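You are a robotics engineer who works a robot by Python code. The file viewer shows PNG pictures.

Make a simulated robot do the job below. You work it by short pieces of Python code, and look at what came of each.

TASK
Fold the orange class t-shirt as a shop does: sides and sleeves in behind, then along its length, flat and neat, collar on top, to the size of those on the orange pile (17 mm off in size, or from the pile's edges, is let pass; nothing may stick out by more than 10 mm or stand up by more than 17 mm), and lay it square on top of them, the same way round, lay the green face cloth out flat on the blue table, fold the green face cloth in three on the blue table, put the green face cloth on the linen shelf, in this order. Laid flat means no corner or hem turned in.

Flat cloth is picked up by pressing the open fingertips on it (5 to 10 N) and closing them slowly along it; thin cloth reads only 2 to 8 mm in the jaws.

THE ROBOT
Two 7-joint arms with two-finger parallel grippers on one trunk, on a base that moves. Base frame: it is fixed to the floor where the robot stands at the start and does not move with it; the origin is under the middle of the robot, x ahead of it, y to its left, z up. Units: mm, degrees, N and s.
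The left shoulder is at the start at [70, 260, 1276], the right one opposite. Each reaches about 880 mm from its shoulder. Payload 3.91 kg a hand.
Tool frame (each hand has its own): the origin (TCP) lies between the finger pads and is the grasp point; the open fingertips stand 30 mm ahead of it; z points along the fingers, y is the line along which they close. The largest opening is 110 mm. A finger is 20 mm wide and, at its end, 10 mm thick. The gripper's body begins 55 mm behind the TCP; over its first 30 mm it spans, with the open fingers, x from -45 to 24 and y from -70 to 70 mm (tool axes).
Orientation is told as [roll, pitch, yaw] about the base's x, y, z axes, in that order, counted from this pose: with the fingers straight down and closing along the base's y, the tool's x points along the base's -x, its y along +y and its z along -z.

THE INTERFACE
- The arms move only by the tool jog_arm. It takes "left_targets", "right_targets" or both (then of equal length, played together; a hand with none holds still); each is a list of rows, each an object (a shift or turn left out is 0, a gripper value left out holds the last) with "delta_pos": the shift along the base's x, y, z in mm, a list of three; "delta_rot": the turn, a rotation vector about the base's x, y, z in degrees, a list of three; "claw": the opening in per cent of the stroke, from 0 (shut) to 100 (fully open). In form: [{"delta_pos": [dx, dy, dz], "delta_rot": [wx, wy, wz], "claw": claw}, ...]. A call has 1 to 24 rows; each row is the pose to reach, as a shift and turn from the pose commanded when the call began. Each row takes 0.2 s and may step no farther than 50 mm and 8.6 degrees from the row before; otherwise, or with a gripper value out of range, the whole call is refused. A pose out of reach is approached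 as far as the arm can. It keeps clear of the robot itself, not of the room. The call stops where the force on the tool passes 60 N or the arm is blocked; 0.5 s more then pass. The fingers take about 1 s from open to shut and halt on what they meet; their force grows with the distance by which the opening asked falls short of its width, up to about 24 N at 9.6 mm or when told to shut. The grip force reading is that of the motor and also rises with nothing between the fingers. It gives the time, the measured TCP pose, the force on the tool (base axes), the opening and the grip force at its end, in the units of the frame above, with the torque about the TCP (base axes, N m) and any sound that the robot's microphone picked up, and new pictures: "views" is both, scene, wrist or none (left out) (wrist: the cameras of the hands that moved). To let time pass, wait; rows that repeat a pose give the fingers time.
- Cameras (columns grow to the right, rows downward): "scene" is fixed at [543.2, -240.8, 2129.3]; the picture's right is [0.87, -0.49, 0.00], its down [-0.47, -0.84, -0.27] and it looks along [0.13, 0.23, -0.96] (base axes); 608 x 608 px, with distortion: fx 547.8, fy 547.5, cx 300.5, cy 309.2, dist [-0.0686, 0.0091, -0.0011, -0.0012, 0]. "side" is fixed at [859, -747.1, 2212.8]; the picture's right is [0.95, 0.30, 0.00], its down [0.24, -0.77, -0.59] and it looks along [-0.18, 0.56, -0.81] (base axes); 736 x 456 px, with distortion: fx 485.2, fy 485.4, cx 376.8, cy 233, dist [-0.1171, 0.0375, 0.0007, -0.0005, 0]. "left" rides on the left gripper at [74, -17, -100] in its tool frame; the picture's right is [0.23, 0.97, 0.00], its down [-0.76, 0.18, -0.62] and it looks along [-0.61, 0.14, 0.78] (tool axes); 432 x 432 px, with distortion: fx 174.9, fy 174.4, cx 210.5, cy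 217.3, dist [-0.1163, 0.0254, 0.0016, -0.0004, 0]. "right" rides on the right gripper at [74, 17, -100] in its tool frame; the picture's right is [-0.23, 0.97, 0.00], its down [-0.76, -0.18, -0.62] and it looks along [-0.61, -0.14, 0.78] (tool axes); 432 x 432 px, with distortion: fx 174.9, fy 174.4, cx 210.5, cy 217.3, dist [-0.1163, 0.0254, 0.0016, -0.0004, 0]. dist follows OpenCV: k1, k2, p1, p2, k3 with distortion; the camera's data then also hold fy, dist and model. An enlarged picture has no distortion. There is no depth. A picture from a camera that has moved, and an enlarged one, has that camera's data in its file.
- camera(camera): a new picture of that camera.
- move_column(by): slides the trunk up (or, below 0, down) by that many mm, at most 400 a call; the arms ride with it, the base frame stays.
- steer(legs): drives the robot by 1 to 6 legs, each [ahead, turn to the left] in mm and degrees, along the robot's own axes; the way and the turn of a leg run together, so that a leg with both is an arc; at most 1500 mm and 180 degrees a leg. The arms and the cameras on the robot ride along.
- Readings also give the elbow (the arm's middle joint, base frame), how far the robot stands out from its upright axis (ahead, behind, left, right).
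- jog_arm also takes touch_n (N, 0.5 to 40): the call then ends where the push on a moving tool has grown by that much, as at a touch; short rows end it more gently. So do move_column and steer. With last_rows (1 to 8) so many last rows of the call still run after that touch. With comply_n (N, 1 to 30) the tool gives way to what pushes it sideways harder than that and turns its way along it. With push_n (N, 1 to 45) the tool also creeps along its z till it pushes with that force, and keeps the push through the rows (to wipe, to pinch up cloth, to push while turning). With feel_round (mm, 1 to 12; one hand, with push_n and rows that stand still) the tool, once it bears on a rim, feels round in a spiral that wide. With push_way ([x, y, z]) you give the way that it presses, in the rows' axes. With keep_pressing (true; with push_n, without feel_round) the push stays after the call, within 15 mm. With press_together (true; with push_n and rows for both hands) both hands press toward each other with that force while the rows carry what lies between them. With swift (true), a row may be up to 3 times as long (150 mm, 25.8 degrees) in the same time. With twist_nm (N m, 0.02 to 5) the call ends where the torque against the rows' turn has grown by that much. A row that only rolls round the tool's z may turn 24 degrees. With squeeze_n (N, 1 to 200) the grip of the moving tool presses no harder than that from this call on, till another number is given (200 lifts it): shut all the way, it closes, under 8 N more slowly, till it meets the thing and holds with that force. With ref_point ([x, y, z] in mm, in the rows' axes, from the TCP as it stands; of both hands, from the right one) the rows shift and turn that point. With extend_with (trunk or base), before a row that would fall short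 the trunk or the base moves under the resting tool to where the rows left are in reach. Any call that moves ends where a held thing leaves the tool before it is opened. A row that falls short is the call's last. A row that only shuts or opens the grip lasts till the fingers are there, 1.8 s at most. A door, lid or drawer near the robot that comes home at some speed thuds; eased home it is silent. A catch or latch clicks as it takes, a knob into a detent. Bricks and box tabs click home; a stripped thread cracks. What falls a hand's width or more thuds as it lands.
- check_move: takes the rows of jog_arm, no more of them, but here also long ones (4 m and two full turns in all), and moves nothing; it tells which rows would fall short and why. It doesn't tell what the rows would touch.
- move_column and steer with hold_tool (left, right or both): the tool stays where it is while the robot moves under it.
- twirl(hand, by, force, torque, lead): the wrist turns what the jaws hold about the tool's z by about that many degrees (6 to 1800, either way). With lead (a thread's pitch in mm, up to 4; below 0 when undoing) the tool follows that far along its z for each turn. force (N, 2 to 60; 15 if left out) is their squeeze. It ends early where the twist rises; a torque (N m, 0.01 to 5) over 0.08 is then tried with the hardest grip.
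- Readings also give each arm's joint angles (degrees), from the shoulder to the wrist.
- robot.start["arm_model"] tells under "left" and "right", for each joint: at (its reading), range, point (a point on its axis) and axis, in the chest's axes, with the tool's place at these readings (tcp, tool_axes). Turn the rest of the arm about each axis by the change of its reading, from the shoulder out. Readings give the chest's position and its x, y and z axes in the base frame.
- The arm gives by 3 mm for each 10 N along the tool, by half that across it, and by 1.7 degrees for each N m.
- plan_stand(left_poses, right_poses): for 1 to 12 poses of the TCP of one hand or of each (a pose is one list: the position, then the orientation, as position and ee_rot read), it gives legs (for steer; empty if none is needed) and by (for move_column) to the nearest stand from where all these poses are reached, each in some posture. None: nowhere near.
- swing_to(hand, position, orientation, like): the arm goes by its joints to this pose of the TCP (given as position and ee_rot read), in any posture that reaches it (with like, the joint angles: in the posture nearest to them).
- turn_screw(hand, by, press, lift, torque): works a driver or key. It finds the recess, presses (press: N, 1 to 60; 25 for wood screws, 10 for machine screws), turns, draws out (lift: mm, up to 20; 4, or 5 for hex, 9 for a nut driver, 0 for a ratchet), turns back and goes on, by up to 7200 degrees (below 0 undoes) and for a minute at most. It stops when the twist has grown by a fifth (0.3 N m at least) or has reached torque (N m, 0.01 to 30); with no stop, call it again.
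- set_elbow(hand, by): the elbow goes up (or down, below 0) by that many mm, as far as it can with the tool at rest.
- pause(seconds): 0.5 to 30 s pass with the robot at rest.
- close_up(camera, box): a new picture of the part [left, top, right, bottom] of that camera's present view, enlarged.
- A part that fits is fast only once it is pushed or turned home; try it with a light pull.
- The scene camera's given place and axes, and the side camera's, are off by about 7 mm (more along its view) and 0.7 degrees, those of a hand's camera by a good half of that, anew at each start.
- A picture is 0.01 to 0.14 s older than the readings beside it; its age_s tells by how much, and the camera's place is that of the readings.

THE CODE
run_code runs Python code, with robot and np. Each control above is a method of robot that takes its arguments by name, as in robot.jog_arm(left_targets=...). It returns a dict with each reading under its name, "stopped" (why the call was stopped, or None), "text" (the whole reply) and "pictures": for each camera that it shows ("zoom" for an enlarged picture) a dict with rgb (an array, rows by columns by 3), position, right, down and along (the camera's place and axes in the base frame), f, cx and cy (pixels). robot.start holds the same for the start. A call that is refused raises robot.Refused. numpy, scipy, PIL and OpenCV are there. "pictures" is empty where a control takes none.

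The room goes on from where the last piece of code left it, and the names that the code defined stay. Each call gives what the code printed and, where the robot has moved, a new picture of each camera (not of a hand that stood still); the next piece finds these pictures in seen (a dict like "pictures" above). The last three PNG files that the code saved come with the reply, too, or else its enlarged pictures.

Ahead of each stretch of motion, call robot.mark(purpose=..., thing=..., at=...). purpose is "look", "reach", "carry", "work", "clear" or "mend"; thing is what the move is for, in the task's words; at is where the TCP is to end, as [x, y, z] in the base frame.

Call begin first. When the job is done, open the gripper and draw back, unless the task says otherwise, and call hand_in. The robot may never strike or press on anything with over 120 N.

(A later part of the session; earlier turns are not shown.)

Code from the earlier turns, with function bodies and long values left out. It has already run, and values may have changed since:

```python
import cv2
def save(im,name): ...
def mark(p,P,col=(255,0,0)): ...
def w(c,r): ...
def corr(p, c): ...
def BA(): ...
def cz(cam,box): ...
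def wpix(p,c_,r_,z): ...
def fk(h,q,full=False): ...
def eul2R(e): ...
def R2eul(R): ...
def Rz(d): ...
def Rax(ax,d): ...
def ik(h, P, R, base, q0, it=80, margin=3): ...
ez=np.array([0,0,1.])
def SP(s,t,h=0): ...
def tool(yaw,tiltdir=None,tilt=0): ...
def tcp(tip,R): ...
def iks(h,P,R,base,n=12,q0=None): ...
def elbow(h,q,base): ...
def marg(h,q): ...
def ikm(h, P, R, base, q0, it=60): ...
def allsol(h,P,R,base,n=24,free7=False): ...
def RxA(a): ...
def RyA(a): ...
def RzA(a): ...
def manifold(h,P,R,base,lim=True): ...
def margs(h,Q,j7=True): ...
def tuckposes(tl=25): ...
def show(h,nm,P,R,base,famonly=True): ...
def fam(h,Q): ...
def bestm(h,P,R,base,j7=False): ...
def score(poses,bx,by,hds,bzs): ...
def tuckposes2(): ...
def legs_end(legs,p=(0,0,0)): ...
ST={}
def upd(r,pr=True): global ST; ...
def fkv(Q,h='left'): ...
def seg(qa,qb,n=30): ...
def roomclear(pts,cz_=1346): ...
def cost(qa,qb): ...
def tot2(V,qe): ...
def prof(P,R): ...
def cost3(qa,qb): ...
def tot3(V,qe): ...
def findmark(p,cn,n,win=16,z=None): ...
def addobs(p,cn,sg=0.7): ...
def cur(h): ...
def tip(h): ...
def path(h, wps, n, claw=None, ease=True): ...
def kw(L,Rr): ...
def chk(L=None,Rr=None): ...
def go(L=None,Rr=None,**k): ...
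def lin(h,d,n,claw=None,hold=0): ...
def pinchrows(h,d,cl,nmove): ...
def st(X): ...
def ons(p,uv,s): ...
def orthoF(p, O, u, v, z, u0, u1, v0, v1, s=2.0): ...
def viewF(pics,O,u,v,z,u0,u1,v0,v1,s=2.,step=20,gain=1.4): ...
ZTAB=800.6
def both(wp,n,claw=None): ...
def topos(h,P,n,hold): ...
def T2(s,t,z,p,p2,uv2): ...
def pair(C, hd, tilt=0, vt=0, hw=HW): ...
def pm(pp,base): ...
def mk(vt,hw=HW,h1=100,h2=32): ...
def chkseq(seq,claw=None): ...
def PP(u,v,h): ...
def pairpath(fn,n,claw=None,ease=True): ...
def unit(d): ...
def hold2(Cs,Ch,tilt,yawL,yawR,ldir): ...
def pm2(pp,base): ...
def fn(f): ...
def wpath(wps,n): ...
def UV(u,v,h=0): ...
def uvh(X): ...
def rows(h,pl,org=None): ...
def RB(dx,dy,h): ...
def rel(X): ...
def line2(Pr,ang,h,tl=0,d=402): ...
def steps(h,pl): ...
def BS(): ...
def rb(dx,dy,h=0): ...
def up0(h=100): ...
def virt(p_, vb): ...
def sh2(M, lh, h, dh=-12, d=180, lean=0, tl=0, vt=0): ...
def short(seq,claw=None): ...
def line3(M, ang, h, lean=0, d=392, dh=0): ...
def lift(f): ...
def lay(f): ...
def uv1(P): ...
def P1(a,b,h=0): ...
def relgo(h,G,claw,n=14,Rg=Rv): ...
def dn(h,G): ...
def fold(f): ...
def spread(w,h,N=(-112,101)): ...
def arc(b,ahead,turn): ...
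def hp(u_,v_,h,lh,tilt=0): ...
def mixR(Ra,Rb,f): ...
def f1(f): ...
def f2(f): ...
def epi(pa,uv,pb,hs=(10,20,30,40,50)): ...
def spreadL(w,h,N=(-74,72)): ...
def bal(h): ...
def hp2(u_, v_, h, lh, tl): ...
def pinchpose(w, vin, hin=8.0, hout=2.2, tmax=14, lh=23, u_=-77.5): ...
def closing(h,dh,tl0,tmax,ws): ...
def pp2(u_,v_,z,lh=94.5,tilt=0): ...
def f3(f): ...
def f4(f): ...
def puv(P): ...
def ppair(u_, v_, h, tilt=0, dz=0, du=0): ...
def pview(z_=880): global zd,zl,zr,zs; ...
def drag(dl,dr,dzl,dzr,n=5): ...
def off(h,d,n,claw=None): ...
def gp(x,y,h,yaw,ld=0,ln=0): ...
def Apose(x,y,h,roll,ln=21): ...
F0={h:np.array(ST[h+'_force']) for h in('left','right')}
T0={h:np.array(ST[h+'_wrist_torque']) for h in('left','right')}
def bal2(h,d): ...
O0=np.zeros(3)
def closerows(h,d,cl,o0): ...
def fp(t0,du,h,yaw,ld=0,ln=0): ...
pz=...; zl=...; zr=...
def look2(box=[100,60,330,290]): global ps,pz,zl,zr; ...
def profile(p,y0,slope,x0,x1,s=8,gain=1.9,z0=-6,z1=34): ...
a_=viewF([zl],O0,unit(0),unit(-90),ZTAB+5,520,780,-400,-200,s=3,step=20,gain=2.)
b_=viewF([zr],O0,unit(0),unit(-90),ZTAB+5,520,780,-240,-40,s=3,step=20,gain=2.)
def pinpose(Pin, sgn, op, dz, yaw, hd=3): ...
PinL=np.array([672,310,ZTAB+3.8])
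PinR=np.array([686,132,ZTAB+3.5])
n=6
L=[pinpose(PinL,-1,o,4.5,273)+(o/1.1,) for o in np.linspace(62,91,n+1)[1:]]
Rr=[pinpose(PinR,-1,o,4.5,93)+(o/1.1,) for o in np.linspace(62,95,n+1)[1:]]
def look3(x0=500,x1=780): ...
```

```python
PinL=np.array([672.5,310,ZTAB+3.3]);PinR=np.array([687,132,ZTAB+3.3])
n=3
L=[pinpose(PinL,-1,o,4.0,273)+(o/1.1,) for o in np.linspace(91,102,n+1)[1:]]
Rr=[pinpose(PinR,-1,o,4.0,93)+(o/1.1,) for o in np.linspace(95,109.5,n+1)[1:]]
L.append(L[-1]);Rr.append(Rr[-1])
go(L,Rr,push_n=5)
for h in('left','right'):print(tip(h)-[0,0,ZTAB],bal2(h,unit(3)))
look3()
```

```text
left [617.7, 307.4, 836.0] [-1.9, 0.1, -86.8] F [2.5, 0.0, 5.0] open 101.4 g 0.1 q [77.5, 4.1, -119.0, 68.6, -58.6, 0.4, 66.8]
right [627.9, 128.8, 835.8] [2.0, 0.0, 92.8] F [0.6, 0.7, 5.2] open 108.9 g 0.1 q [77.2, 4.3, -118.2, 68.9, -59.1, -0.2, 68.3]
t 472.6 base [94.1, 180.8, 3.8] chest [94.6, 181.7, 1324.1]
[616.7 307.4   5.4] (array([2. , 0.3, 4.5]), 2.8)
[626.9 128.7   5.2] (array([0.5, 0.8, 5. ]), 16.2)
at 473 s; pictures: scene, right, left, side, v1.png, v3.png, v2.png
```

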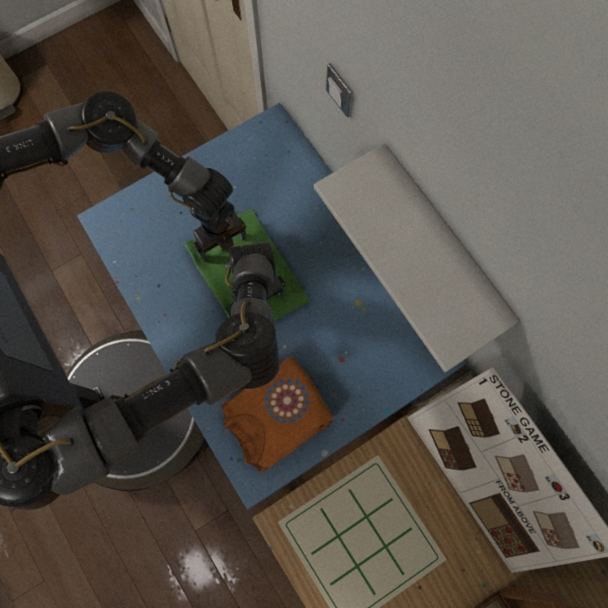

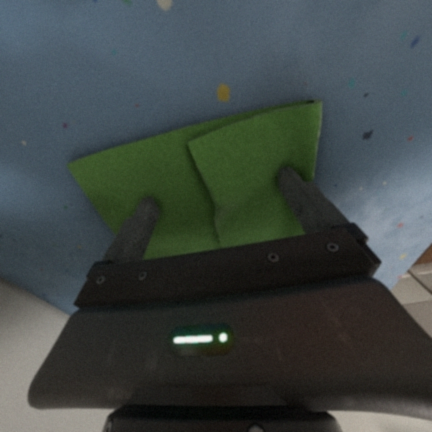

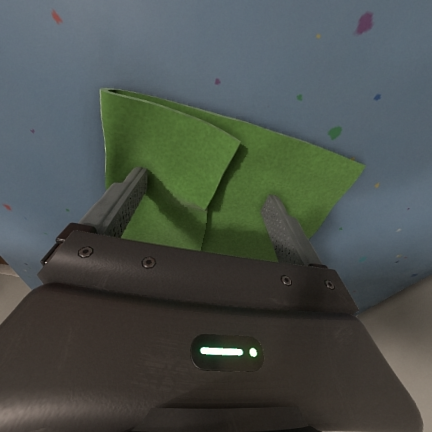

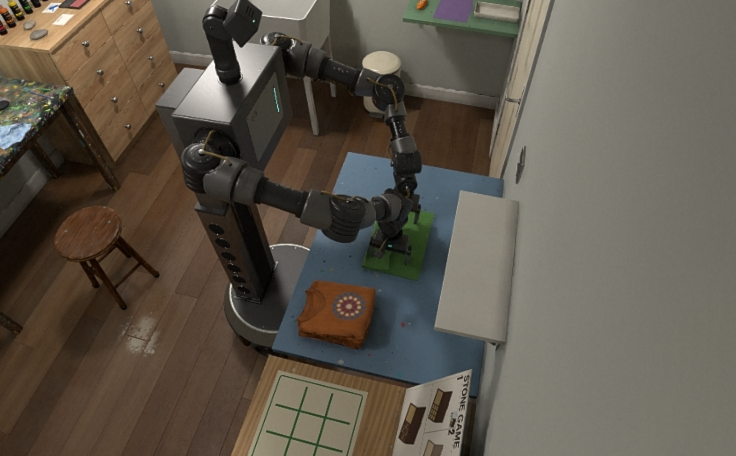

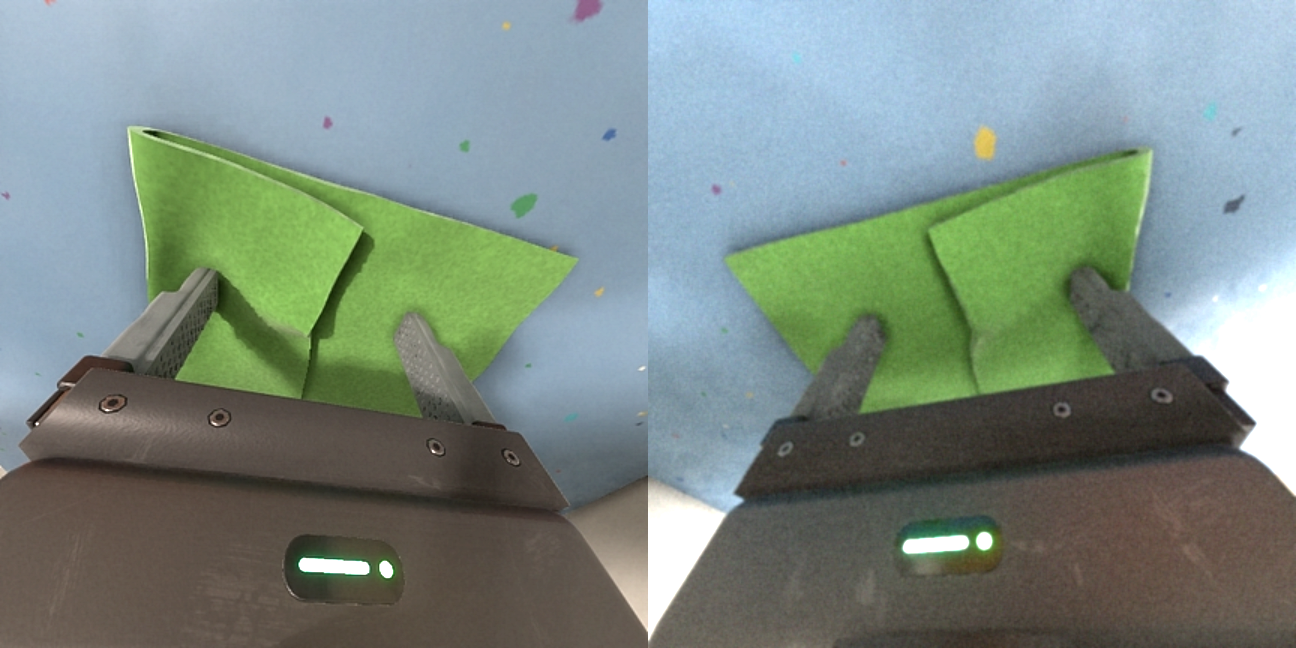

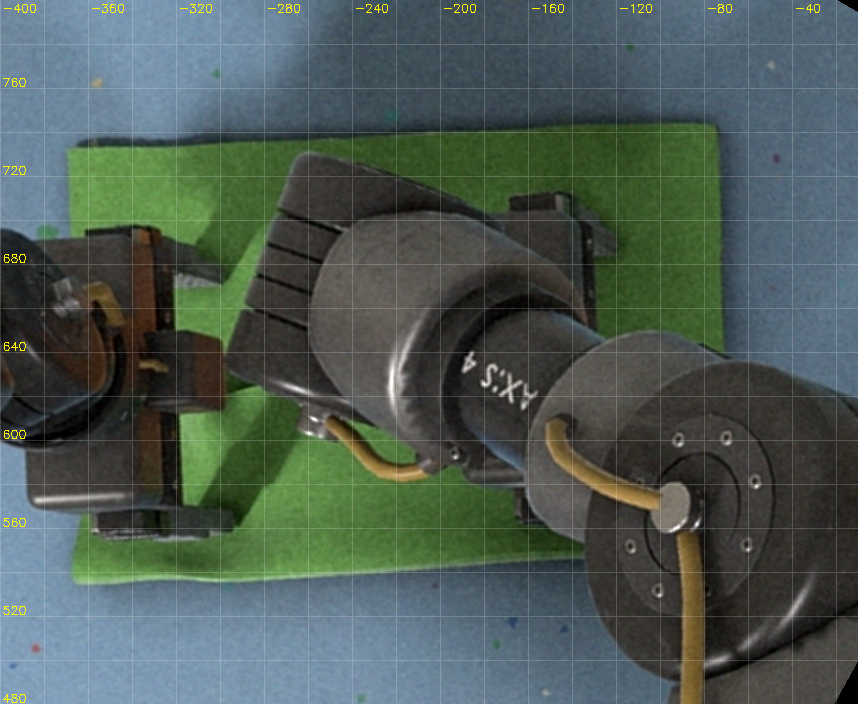

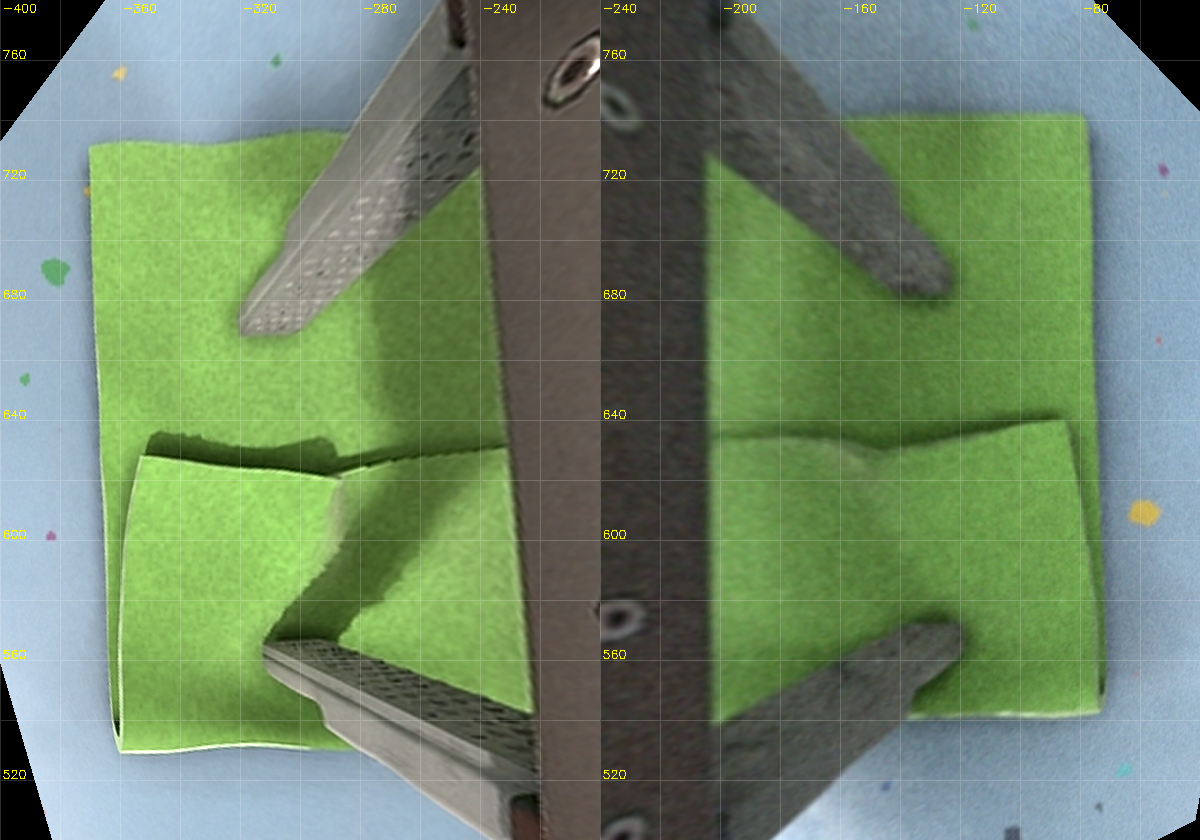

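```python
robot.mark(purpose='reach',thing='green face cloth',at=[706,338,836])
L=path('left',[gp(616,308,25,273),gp(606,331,50,272.5)],7,claw=[92,88,75,62,50,42,42])
Rr=path('right',[gp(626,128,25,93),gp(616,104,50,92.5)],7,claw=[99,92,78,64,52,42,42])
go(L,Rr)
upd(robot.steer(legs=[[100,0]]))
print(tip('left'),tip('right'))
look3(520,780)
```

```text
left [605.3, 331.3, 878.9] [-0.3, -0.1, -87.5] F [0.5, -0.3, 0.1] open 45.9 g 0.1 q [82.1, 10.9, -116.3, 82.4, -61.5, -3.8, 70.9]
right [615.5, 103.1, 879.2] [0.2, -0.1, 92.8] F [0.3, 0.2, 0.2] open 45.9 g 0.0 q [81.7, 11.3, -115.2, 83.7, -62.4, -5.1, 74.0]
t 474.2 base [94.1, 180.8, 3.8] chest [95.2, 181.8, 1324.0]
left [706.7, 337.1, 878.7] [-0.4, -0.1, -87.6] F [0.7, -0.5, 0.6] open 45.9 g 0.1 q [82.1, 10.8, -116.3, 82.2, -61.5, -3.6, 70.8]
right [716.5, 109.4, 878.9] [0.3, -0.1, 92.7] F [-0.6, -0.7, -0.2] open 45.9 g 0.0 q [81.6, 11.2, -115.3, 83.5, -62.4, -4.9, 73.9]
t 476.0 base [198.1, 190.7, 3.7] chest [196.0, 188.6, 1324.0]
[706.5 337.  848.7] [716.3 109.4 848.9]
at 476 s; pictures: scene, right, left, side, v1.png, v3.png, v2.png
```

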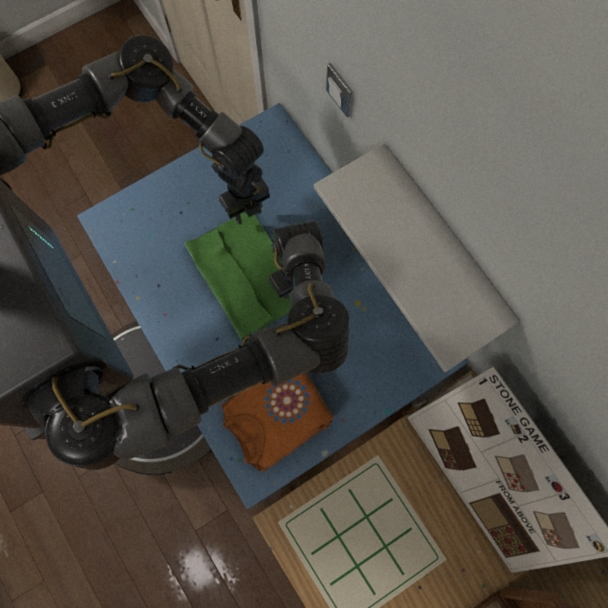

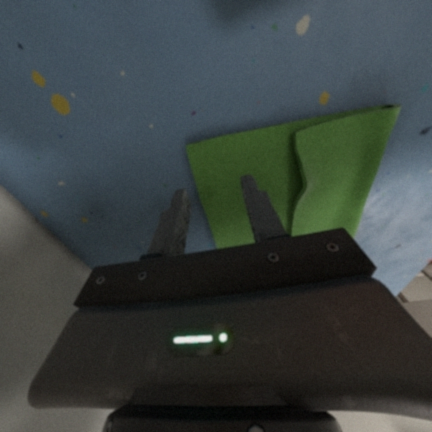

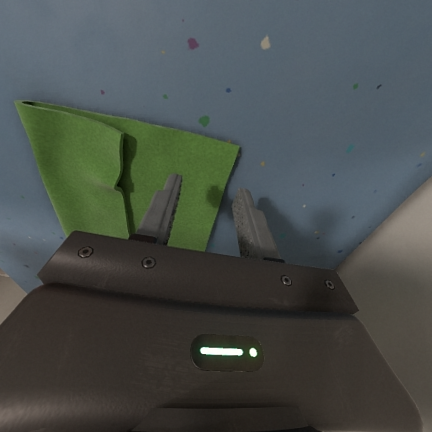

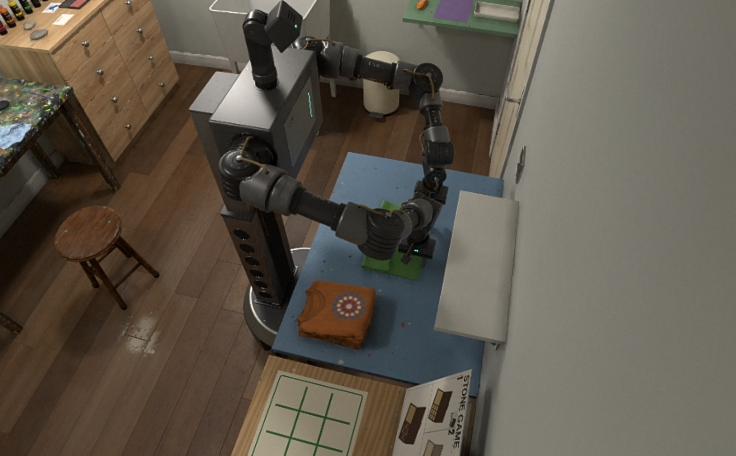

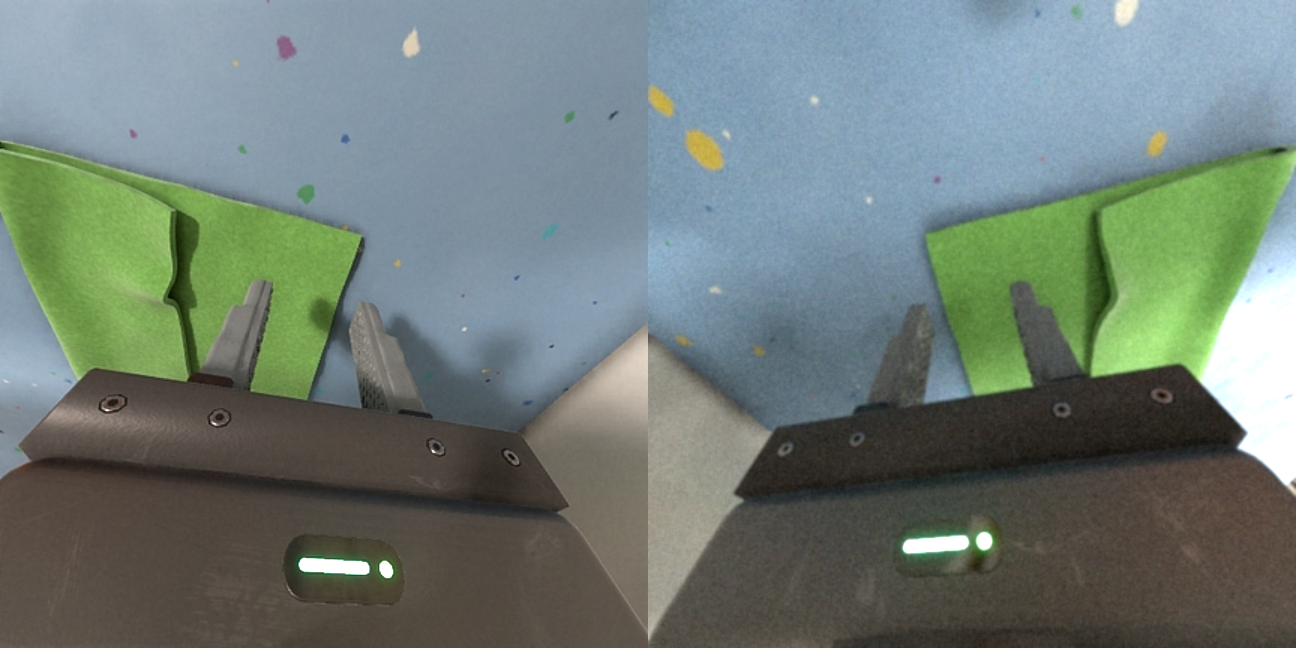

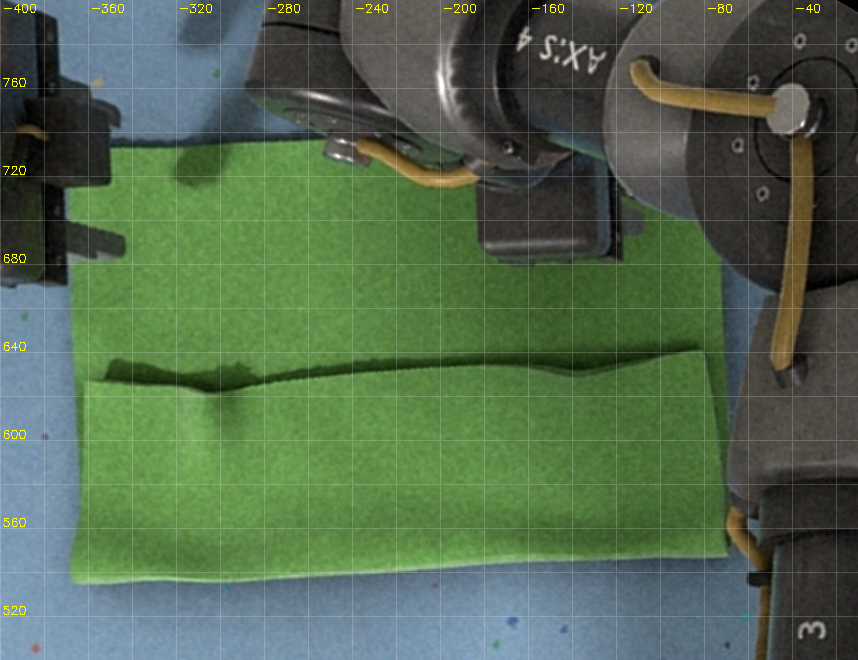

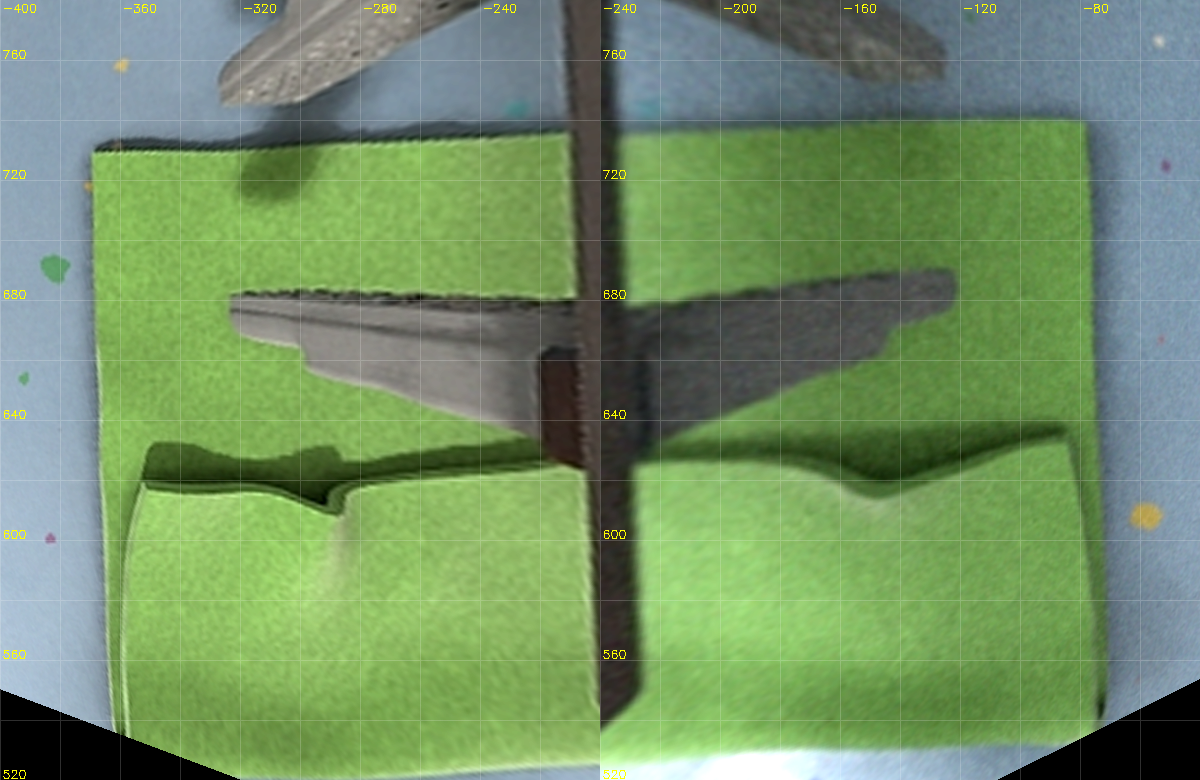

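```python
for h in('left','right'):F0[h]=np.array(ST[h+'_force']);T0[h]=np.array(ST[h+'_wrist_torque'])
robot.mark(purpose='reach',thing='green face cloth',at=[702,338,834])
L=path('left',[gp(702.5,338,6,272.5)],5,claw=[42]*5);Rr=path('right',[gp(712.5,110,6,92.5)],5,claw=[42]*5)
go(L,Rr)
go(lin('left',[0,0,0],1,claw=[42]*4,hold=3),lin('right',[0,0,0],1,claw=[42]*4,hold=3),push_n=8)
for h in('left','right'):print(tip(h)-[0,0,ZTAB],bal2(h,unit(2.5)))
zl=cz('left',[130,110,300,280]);zr=cz('right',[130,110,300,280])
save(np.clip(np.hstack([zl['rgb']*1.8,zr['rgb']*2.2]),0,255).astype(np.uint8),'v1.png')
```

```text
left [702.2, 337.9, 836.7] [0.2, 0.1, -87.6] F [0.6, -0.3, 0.5] open 45.9 g 0.0 q [77.5, 9.6, -117.9, 77.7, -58.3, -6.2, 68.0]
right [712.4, 110.0, 836.3] [0.3, -0.1, 92.7] F [0.0, -0.2, 0.3] open 45.9 g 0.2 q [76.9, 9.8, -116.7, 78.2, -59.2, -6.7, 70.6]
t 477.5 base [197.7, 190.7, 3.7] chest [196.0, 188.7, 1324.1]
left [702.1, 338.1, 833.9] [0.2, 0.1, -87.6] F [1.4, 0.1, 7.3] open 45.6 g 0.0 q [77.1, 9.4, -117.9, 76.9, -58.1, -6.1, 67.5]
right [712.3, 109.9, 833.8] [0.1, -0.1, 92.7] F [0.4, -0.9, 7.5] open 45.9 g 0.1 q [76.6, 9.7, -116.8, 77.4, -58.9, -6.7, 70.1]
t 478.5 base [197.7, 190.7, 3.7] chest [194.4, 188.6, 1324.3]
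[702.2 338.2   3.3] (array([0.7, 0.6, 6.7]), -7.6)
[712.2 109.9   3.2] (array([ 1. , -0.2,  7.7]), -25.2)
at 479 s; pictures: scene, right, left, side, v1.png
```

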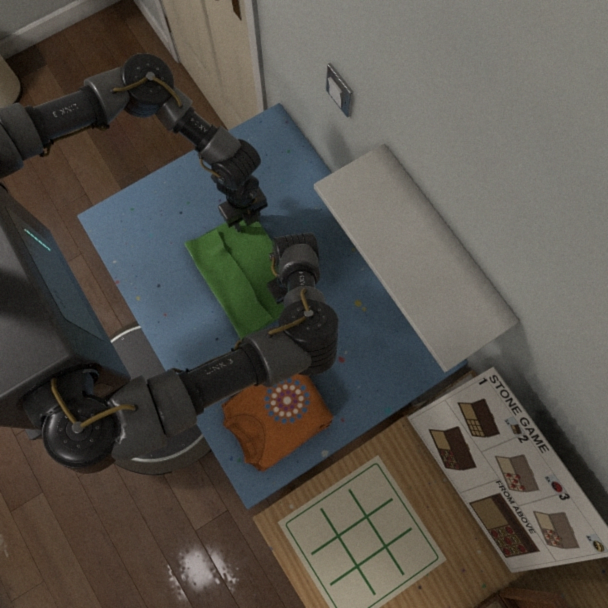

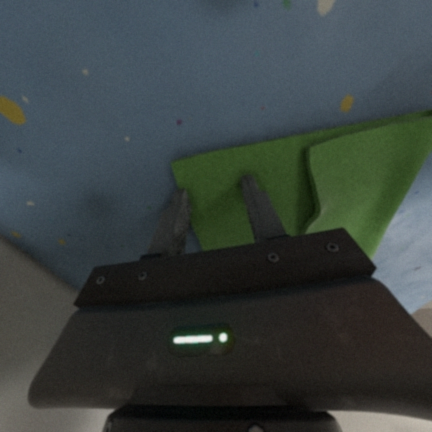

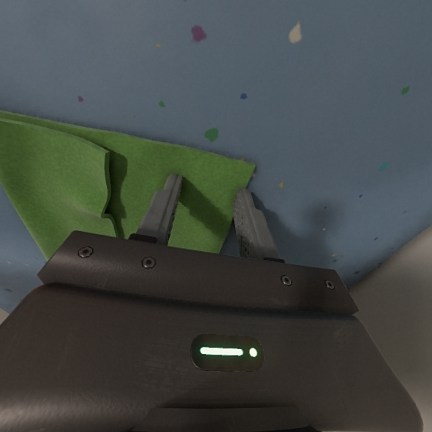

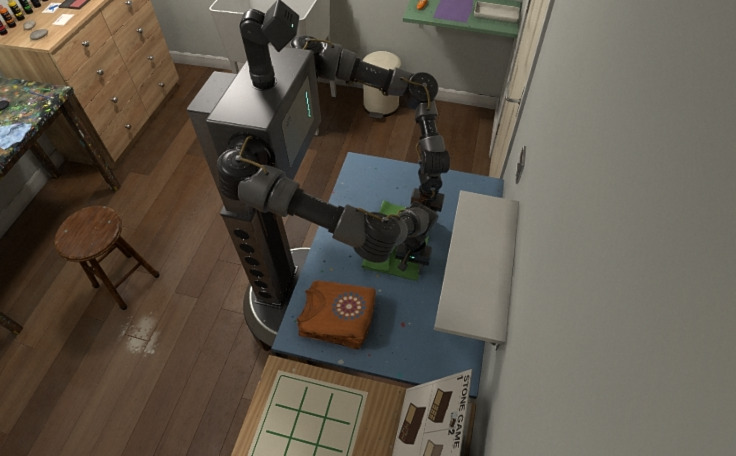

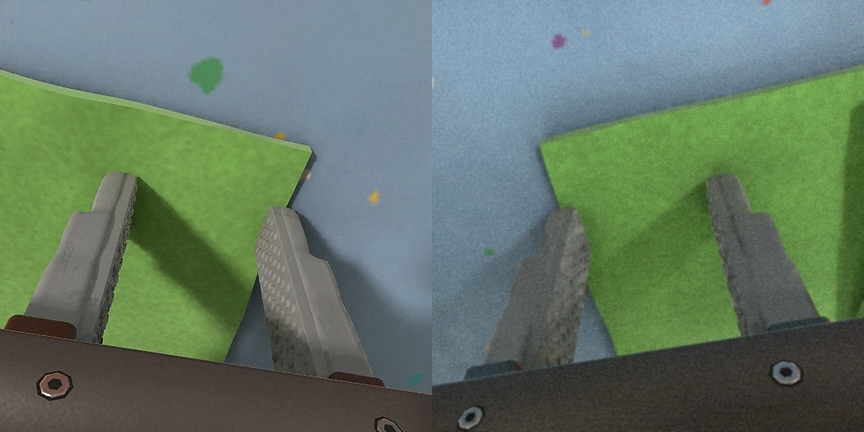

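```python
robot.mark(purpose='work',thing='green face cloth',at=[722,339,834])
tl=tip('left');tr=tip('right')
L=[gp(tl[0],tl[1],tl[2]-ZTAB,272.5,2.5,0.4)+(42,)]*3
Rr=[gp(tr[0],tr[1],tr[2]-ZTAB,92.5,2.5,1.2)+(42,)]*3
go(L,Rr,push_n=8)
for h in('left','right'):print(tip(h)-[0,0,ZTAB],bal2(h,unit(2.5)))
if all(abs(bal2(h,unit(2.5))[1])<16 for h in('left','right')):
    cl=list(np.arange(38,0,-4))+[0,0,0]
    go(closerows('left',unit(2.5),cl,46),closerows('right',unit(2.5),cl,46),push_n=8)
    print(tip('left'),tip('right'))
    look3(540,800)
```

```text
left [702.5, 338.2, 833.7] [-0.3, 0.0, -87.5] F [0.4, 0.5, 10.3] open 45.6 g 0.0 q [77.0, 9.3, -117.9, 76.1, -58.2, -5.3, 67.1]
right [712.5, 110.0, 833.9] [0.6, 0.0, 92.3] F [0.4, -0.5, 6.2] open 45.9 g 0.1 q [76.5, 9.4, -116.7, 76.7, -59.3, -6.0, 70.2]
t 479.5 base [197.7, 190.7, 3.7] chest [194.0, 188.5, 1324.1]
[702.3 338.2   3.1] (array([-0.3,  1. ,  9.7]), -0.0)
[712.2 110.    3.3] (array([1. , 0.2, 6.4]), -12.8)
left [721.6, 338.6, 833.9] [-0.8, -0.2, -87.5] F [-1.5, -0.4, 8.4] open 4.2 g 23.7 q [77.0, 7.7, -117.9, 70.0, -58.2, -1.7, 63.5]
right [731.6, 111.3, 833.7] [1.1, -0.2, 92.6] F [-2.6, 0.4, 7.8] open 4.5 g 24.3 q [76.5, 7.9, -116.9, 70.7, -59.1, -2.5, 66.3]
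t 482.6 base [197.7, 190.7, 3.7] chest [193.2, 188.6, 1324.1]
[721.2 338.5 803.9] [731.  111.4 803.7]
at 483 s; pictures: scene, right, left, side, v1.png, v3.png, v2.png
```

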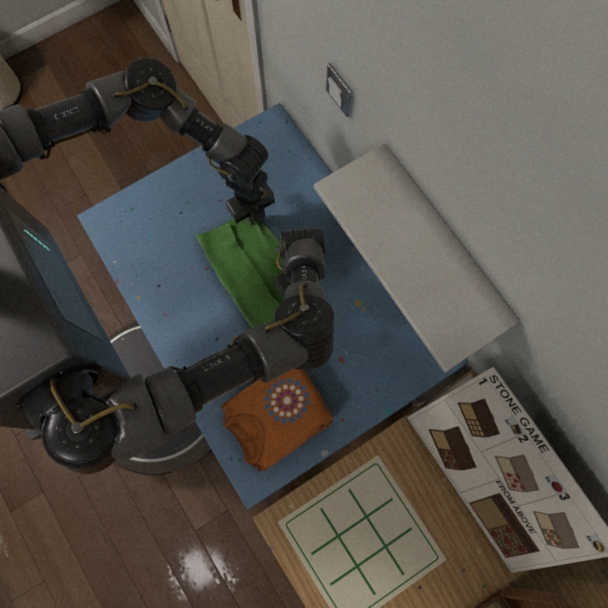

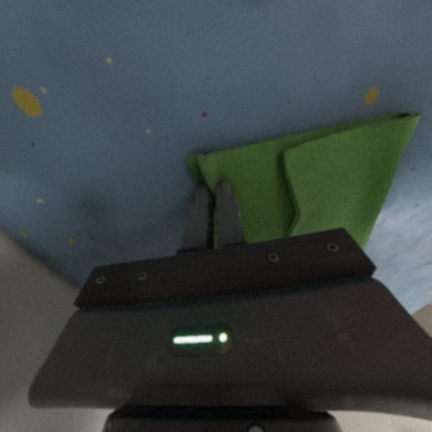

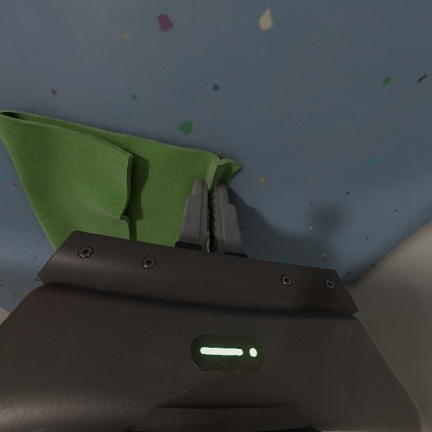

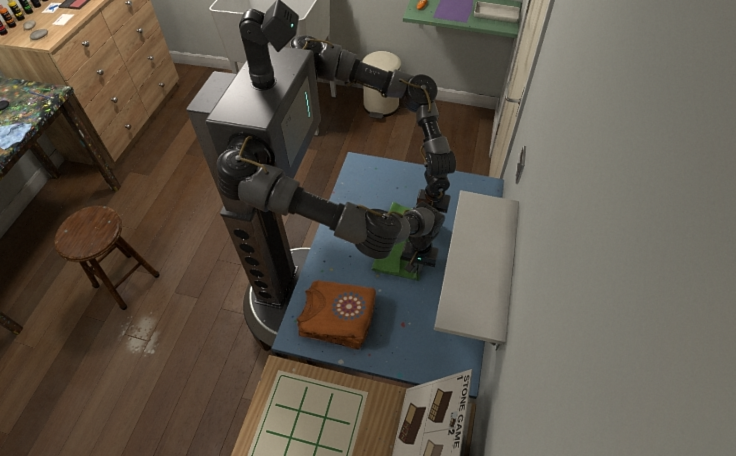

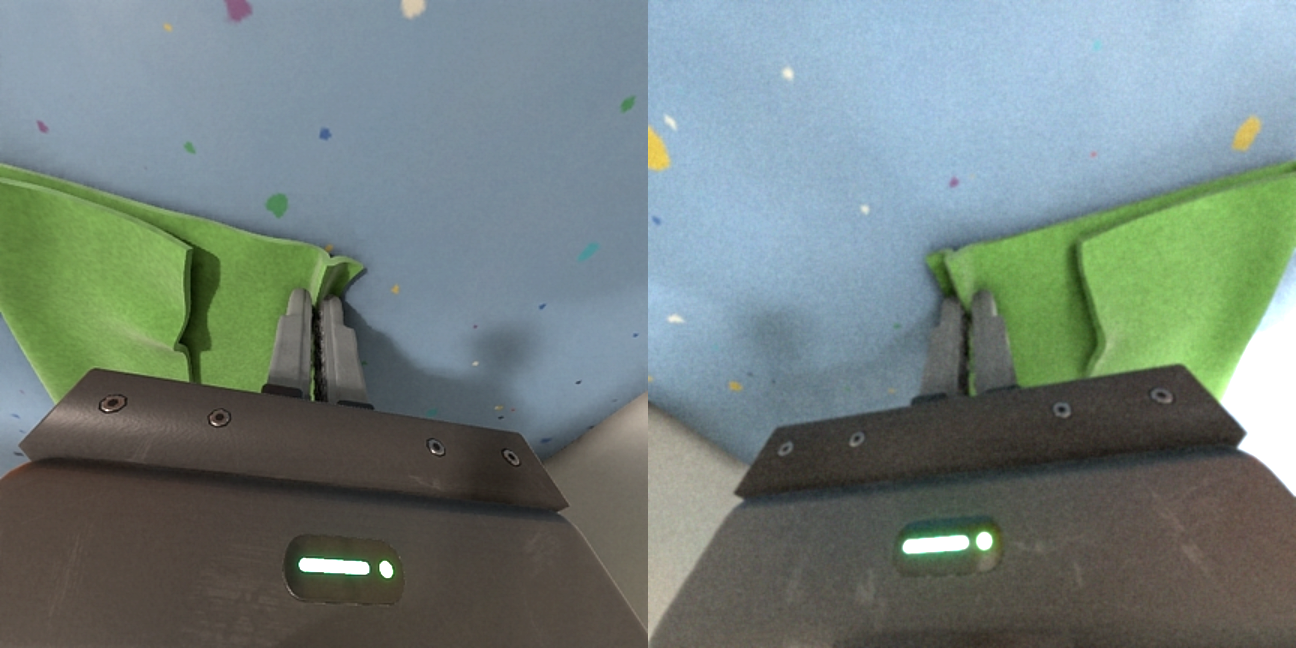

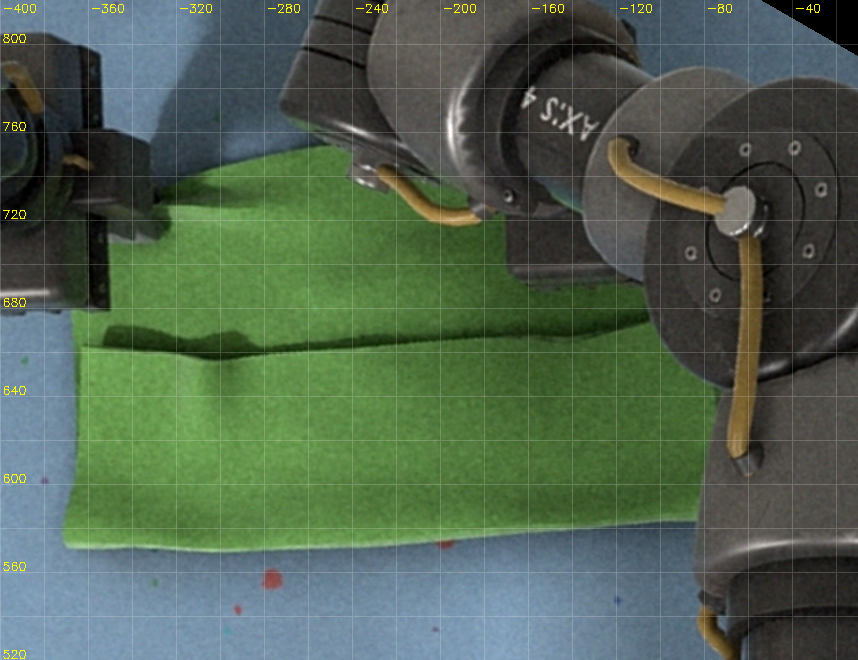

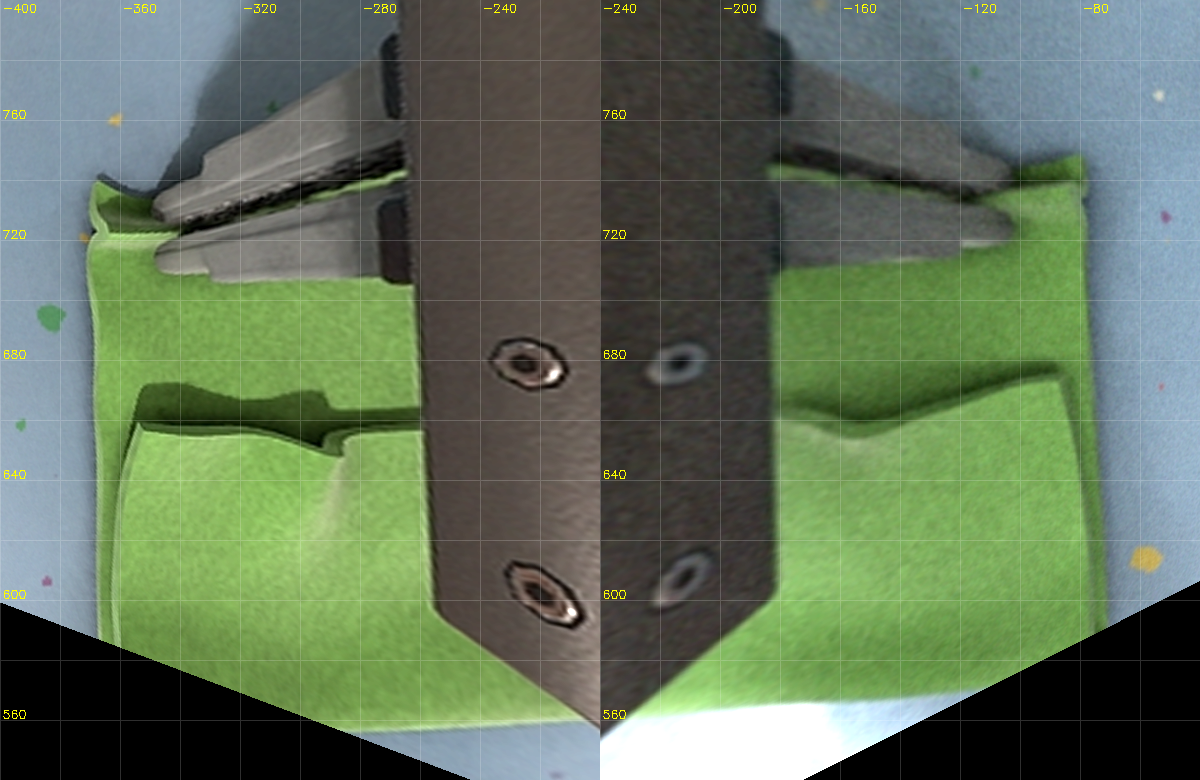

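```python
tL0=tip('left').copy();tR0=tip('right').copy()
uu=unit(182.5)
def fp2(t0,du,h,yaw,ln=0,dv=0):
    p=t0+du*uu+dv*unit(92.5);return gp(p[0],p[1],h,yaw,182.5,ln)
robot.mark(purpose='work',thing='green face cloth',at=list((tL0+88*uu+[0,0,50]).round()))
W=[(14,33,2,1),(46,55,12,2),(78,46,20,2),(88,25,20,2)]
L=path('left',[fp2(tL0,a,b,272.5,c,d) for a,b,c,d in W],15,claw=[0]*15)
Rr=path('right',[fp2(tR0,a,b,92.5,c,-d) for a,b,c,d in W],15,claw=[0]*15)
print(steps('left',L),steps('right',Rr))
r=chk(L,Rr)
if 'every row' in r['text']:
    go(L,Rr)
    look3(540,760)
    zl=cz('left',[100,60,330,290]);zr=cz('right',[100,60,330,290])
    save(np.clip(np.hstack([cv2.resize(zl['rgb'],None,fx=1.5,fy=1.5)*1.8,cv2.resize(zr['rgb'],None,fx=1.5,fy=1.5)*2.2]),0,255).astype(np.uint8),'v1.png')
```

```text
(np.float64(11.2), np.float64(2.2)) (np.float64(11.2), np.float64(2.2))
every row is in reach
left [624.3, 336.6, 850.9] [20.2, -0.1, -87.5] F [0.9, -0.5, 1.4] open 4.2 g 24.1 q [75.8, 13.1, -121.1, 108.2, -61.5, -43.7, 91.8]
right [634.4, 105.2, 850.7] [-20.0, 0.2, 91.9] F [0.3, 0.1, 0.7] open 4.2 g 23.9 q [75.2, 10.9, -120.3, 107.6, -65.5, -43.4, 98.5]
t 486.0 base [197.7, 190.7, 3.7] chest [195.6, 188.6, 1323.7]
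at 486 s; pictures: scene, right, left, side, v3.png, v2.png, v1.png
```

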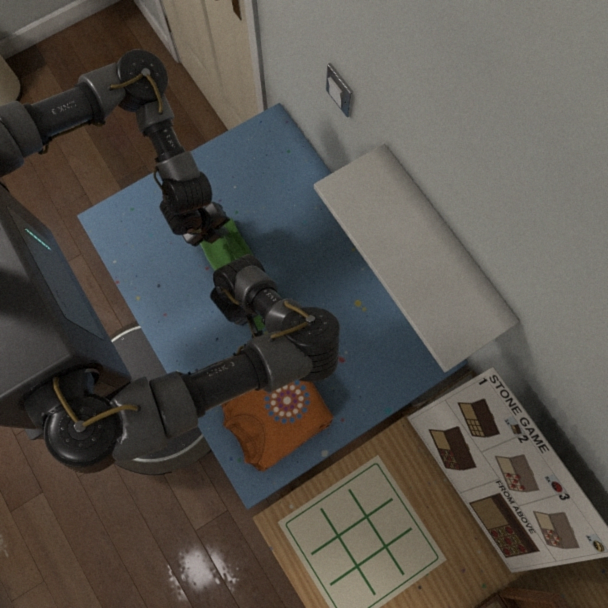

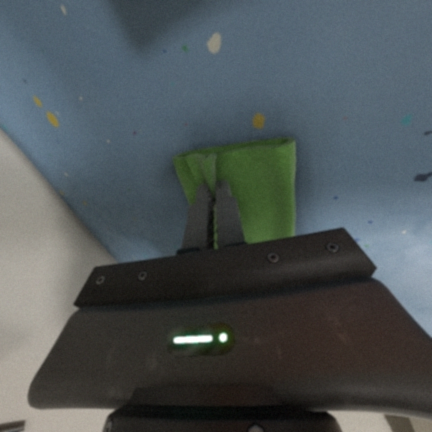

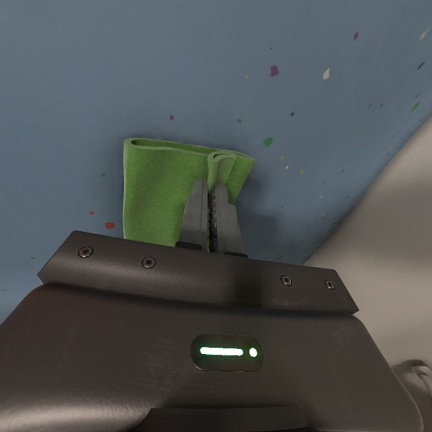

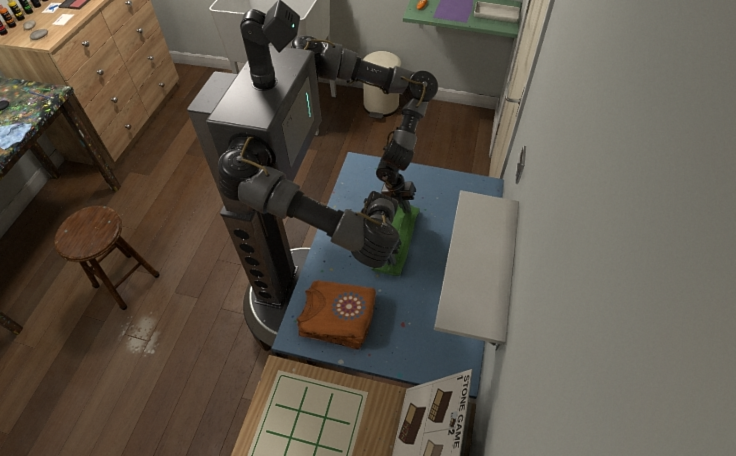

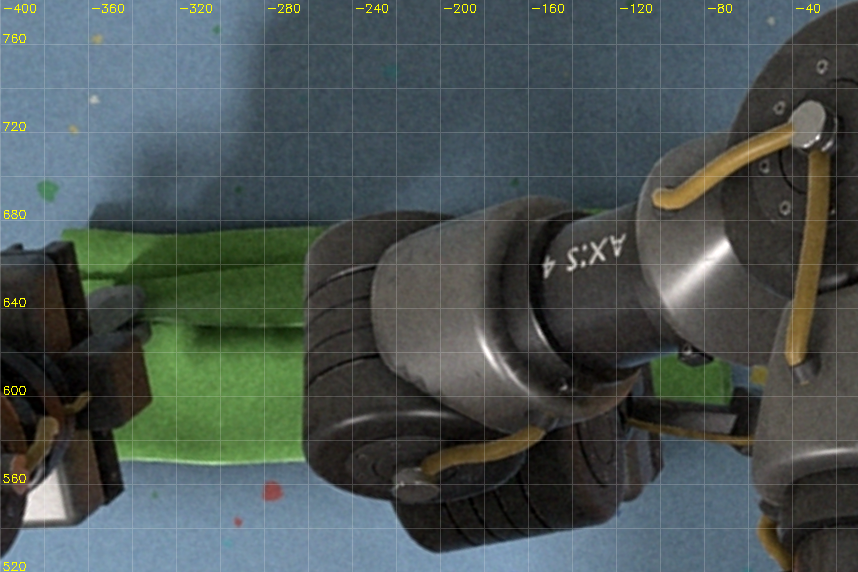

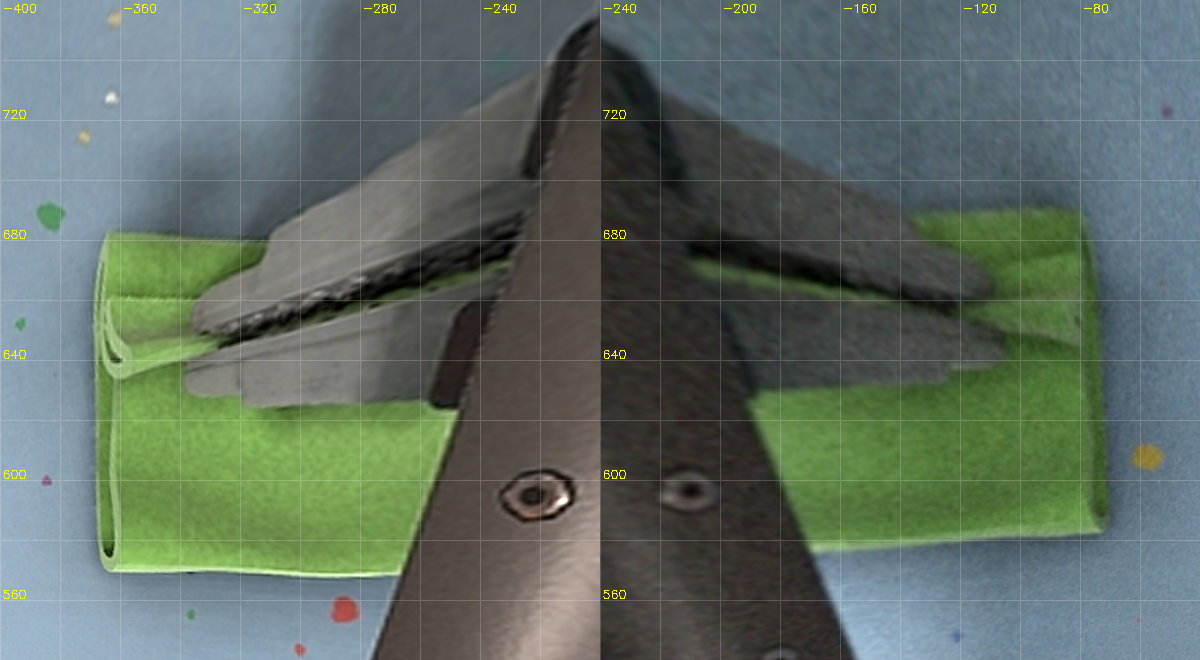

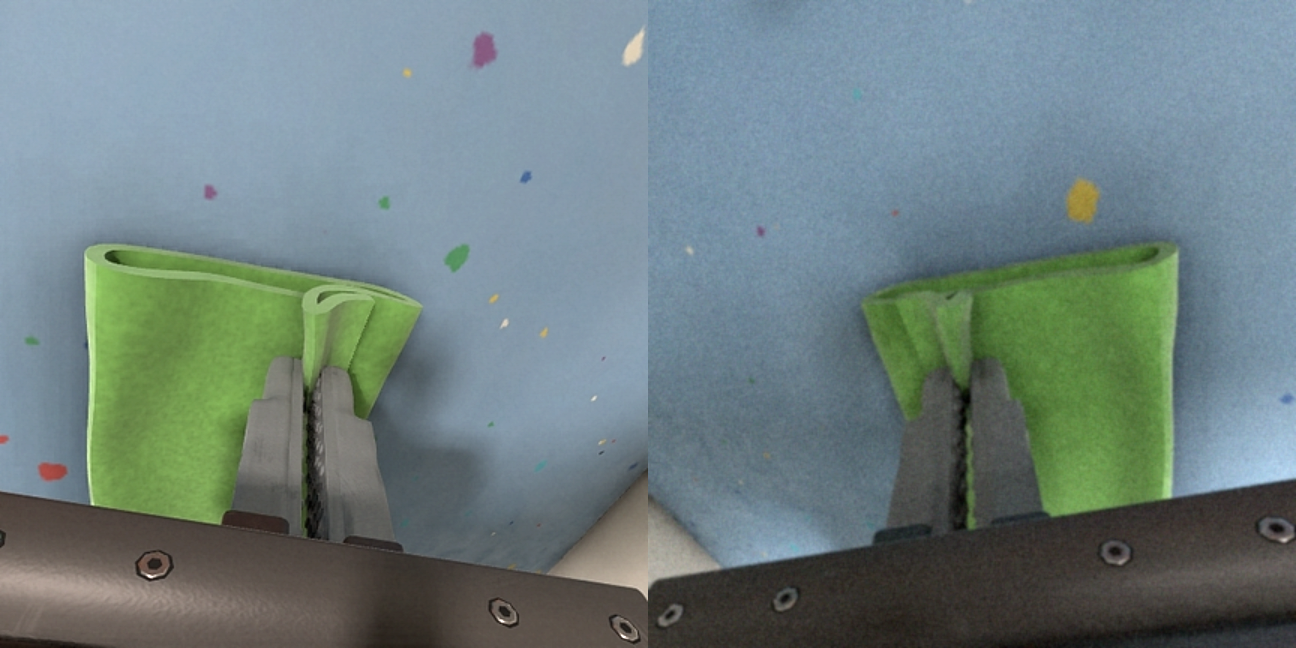

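```python
W=[(93,24,20,2,0),(98,23,20,1,0),(99,24,14,1,14),(100,26,7,0,30),(102,28,0,0,46),(104,29,-6,0,62),(104,29,-8,0,62),(104,29,-8,0,62)]
L=[fp2(tL0,a,b,272.5,c,d)+(e,) for a,b,c,d,e in W];Rr=[fp2(tR0,a,b,92.5,c,-d)+(e,) for a,b,c,d,e in W]
print(steps('left',L),steps('right',Rr))
go(L,Rr)
look3(540,760)
zl=cz('left',[100,60,330,290]);zr=cz('right',[100,60,330,290])
save(np.clip(np.hstack([cv2.resize(zl['rgb'],None,fx=1.5,fy=1.5)*1.8,cv2.resize(zr['rgb'],None,fx=1.5,fy=1.5)*2.2]),0,255).astype(np.uint8),'v1.png')
```

```text
(np.float64(6.7), np.float64(7.0)) (np.float64(6.8), np.float64(7.0))
left [621.4, 334.0, 858.4] [-8.1, 0.1, -87.5] F [0.2, -0.2, 0.0] open 68.6 g 0.0 q [78.4, 12.9, -115.8, 93.0, -63.9, -4.8, 78.5]
right [631.2, 106.4, 858.9] [7.9, -0.1, 92.6] F [0.3, 0.1, -0.1] open 67.8 g 0.0 q [77.4, 13.0, -114.0, 93.9, -64.9, -6.2, 81.5]
t 488.1 base [197.7, 190.7, 3.7] chest [195.8, 188.5, 1323.2]
at 488 s; pictures: scene, right, left, side, v3.png, v2.png, v1.png
```

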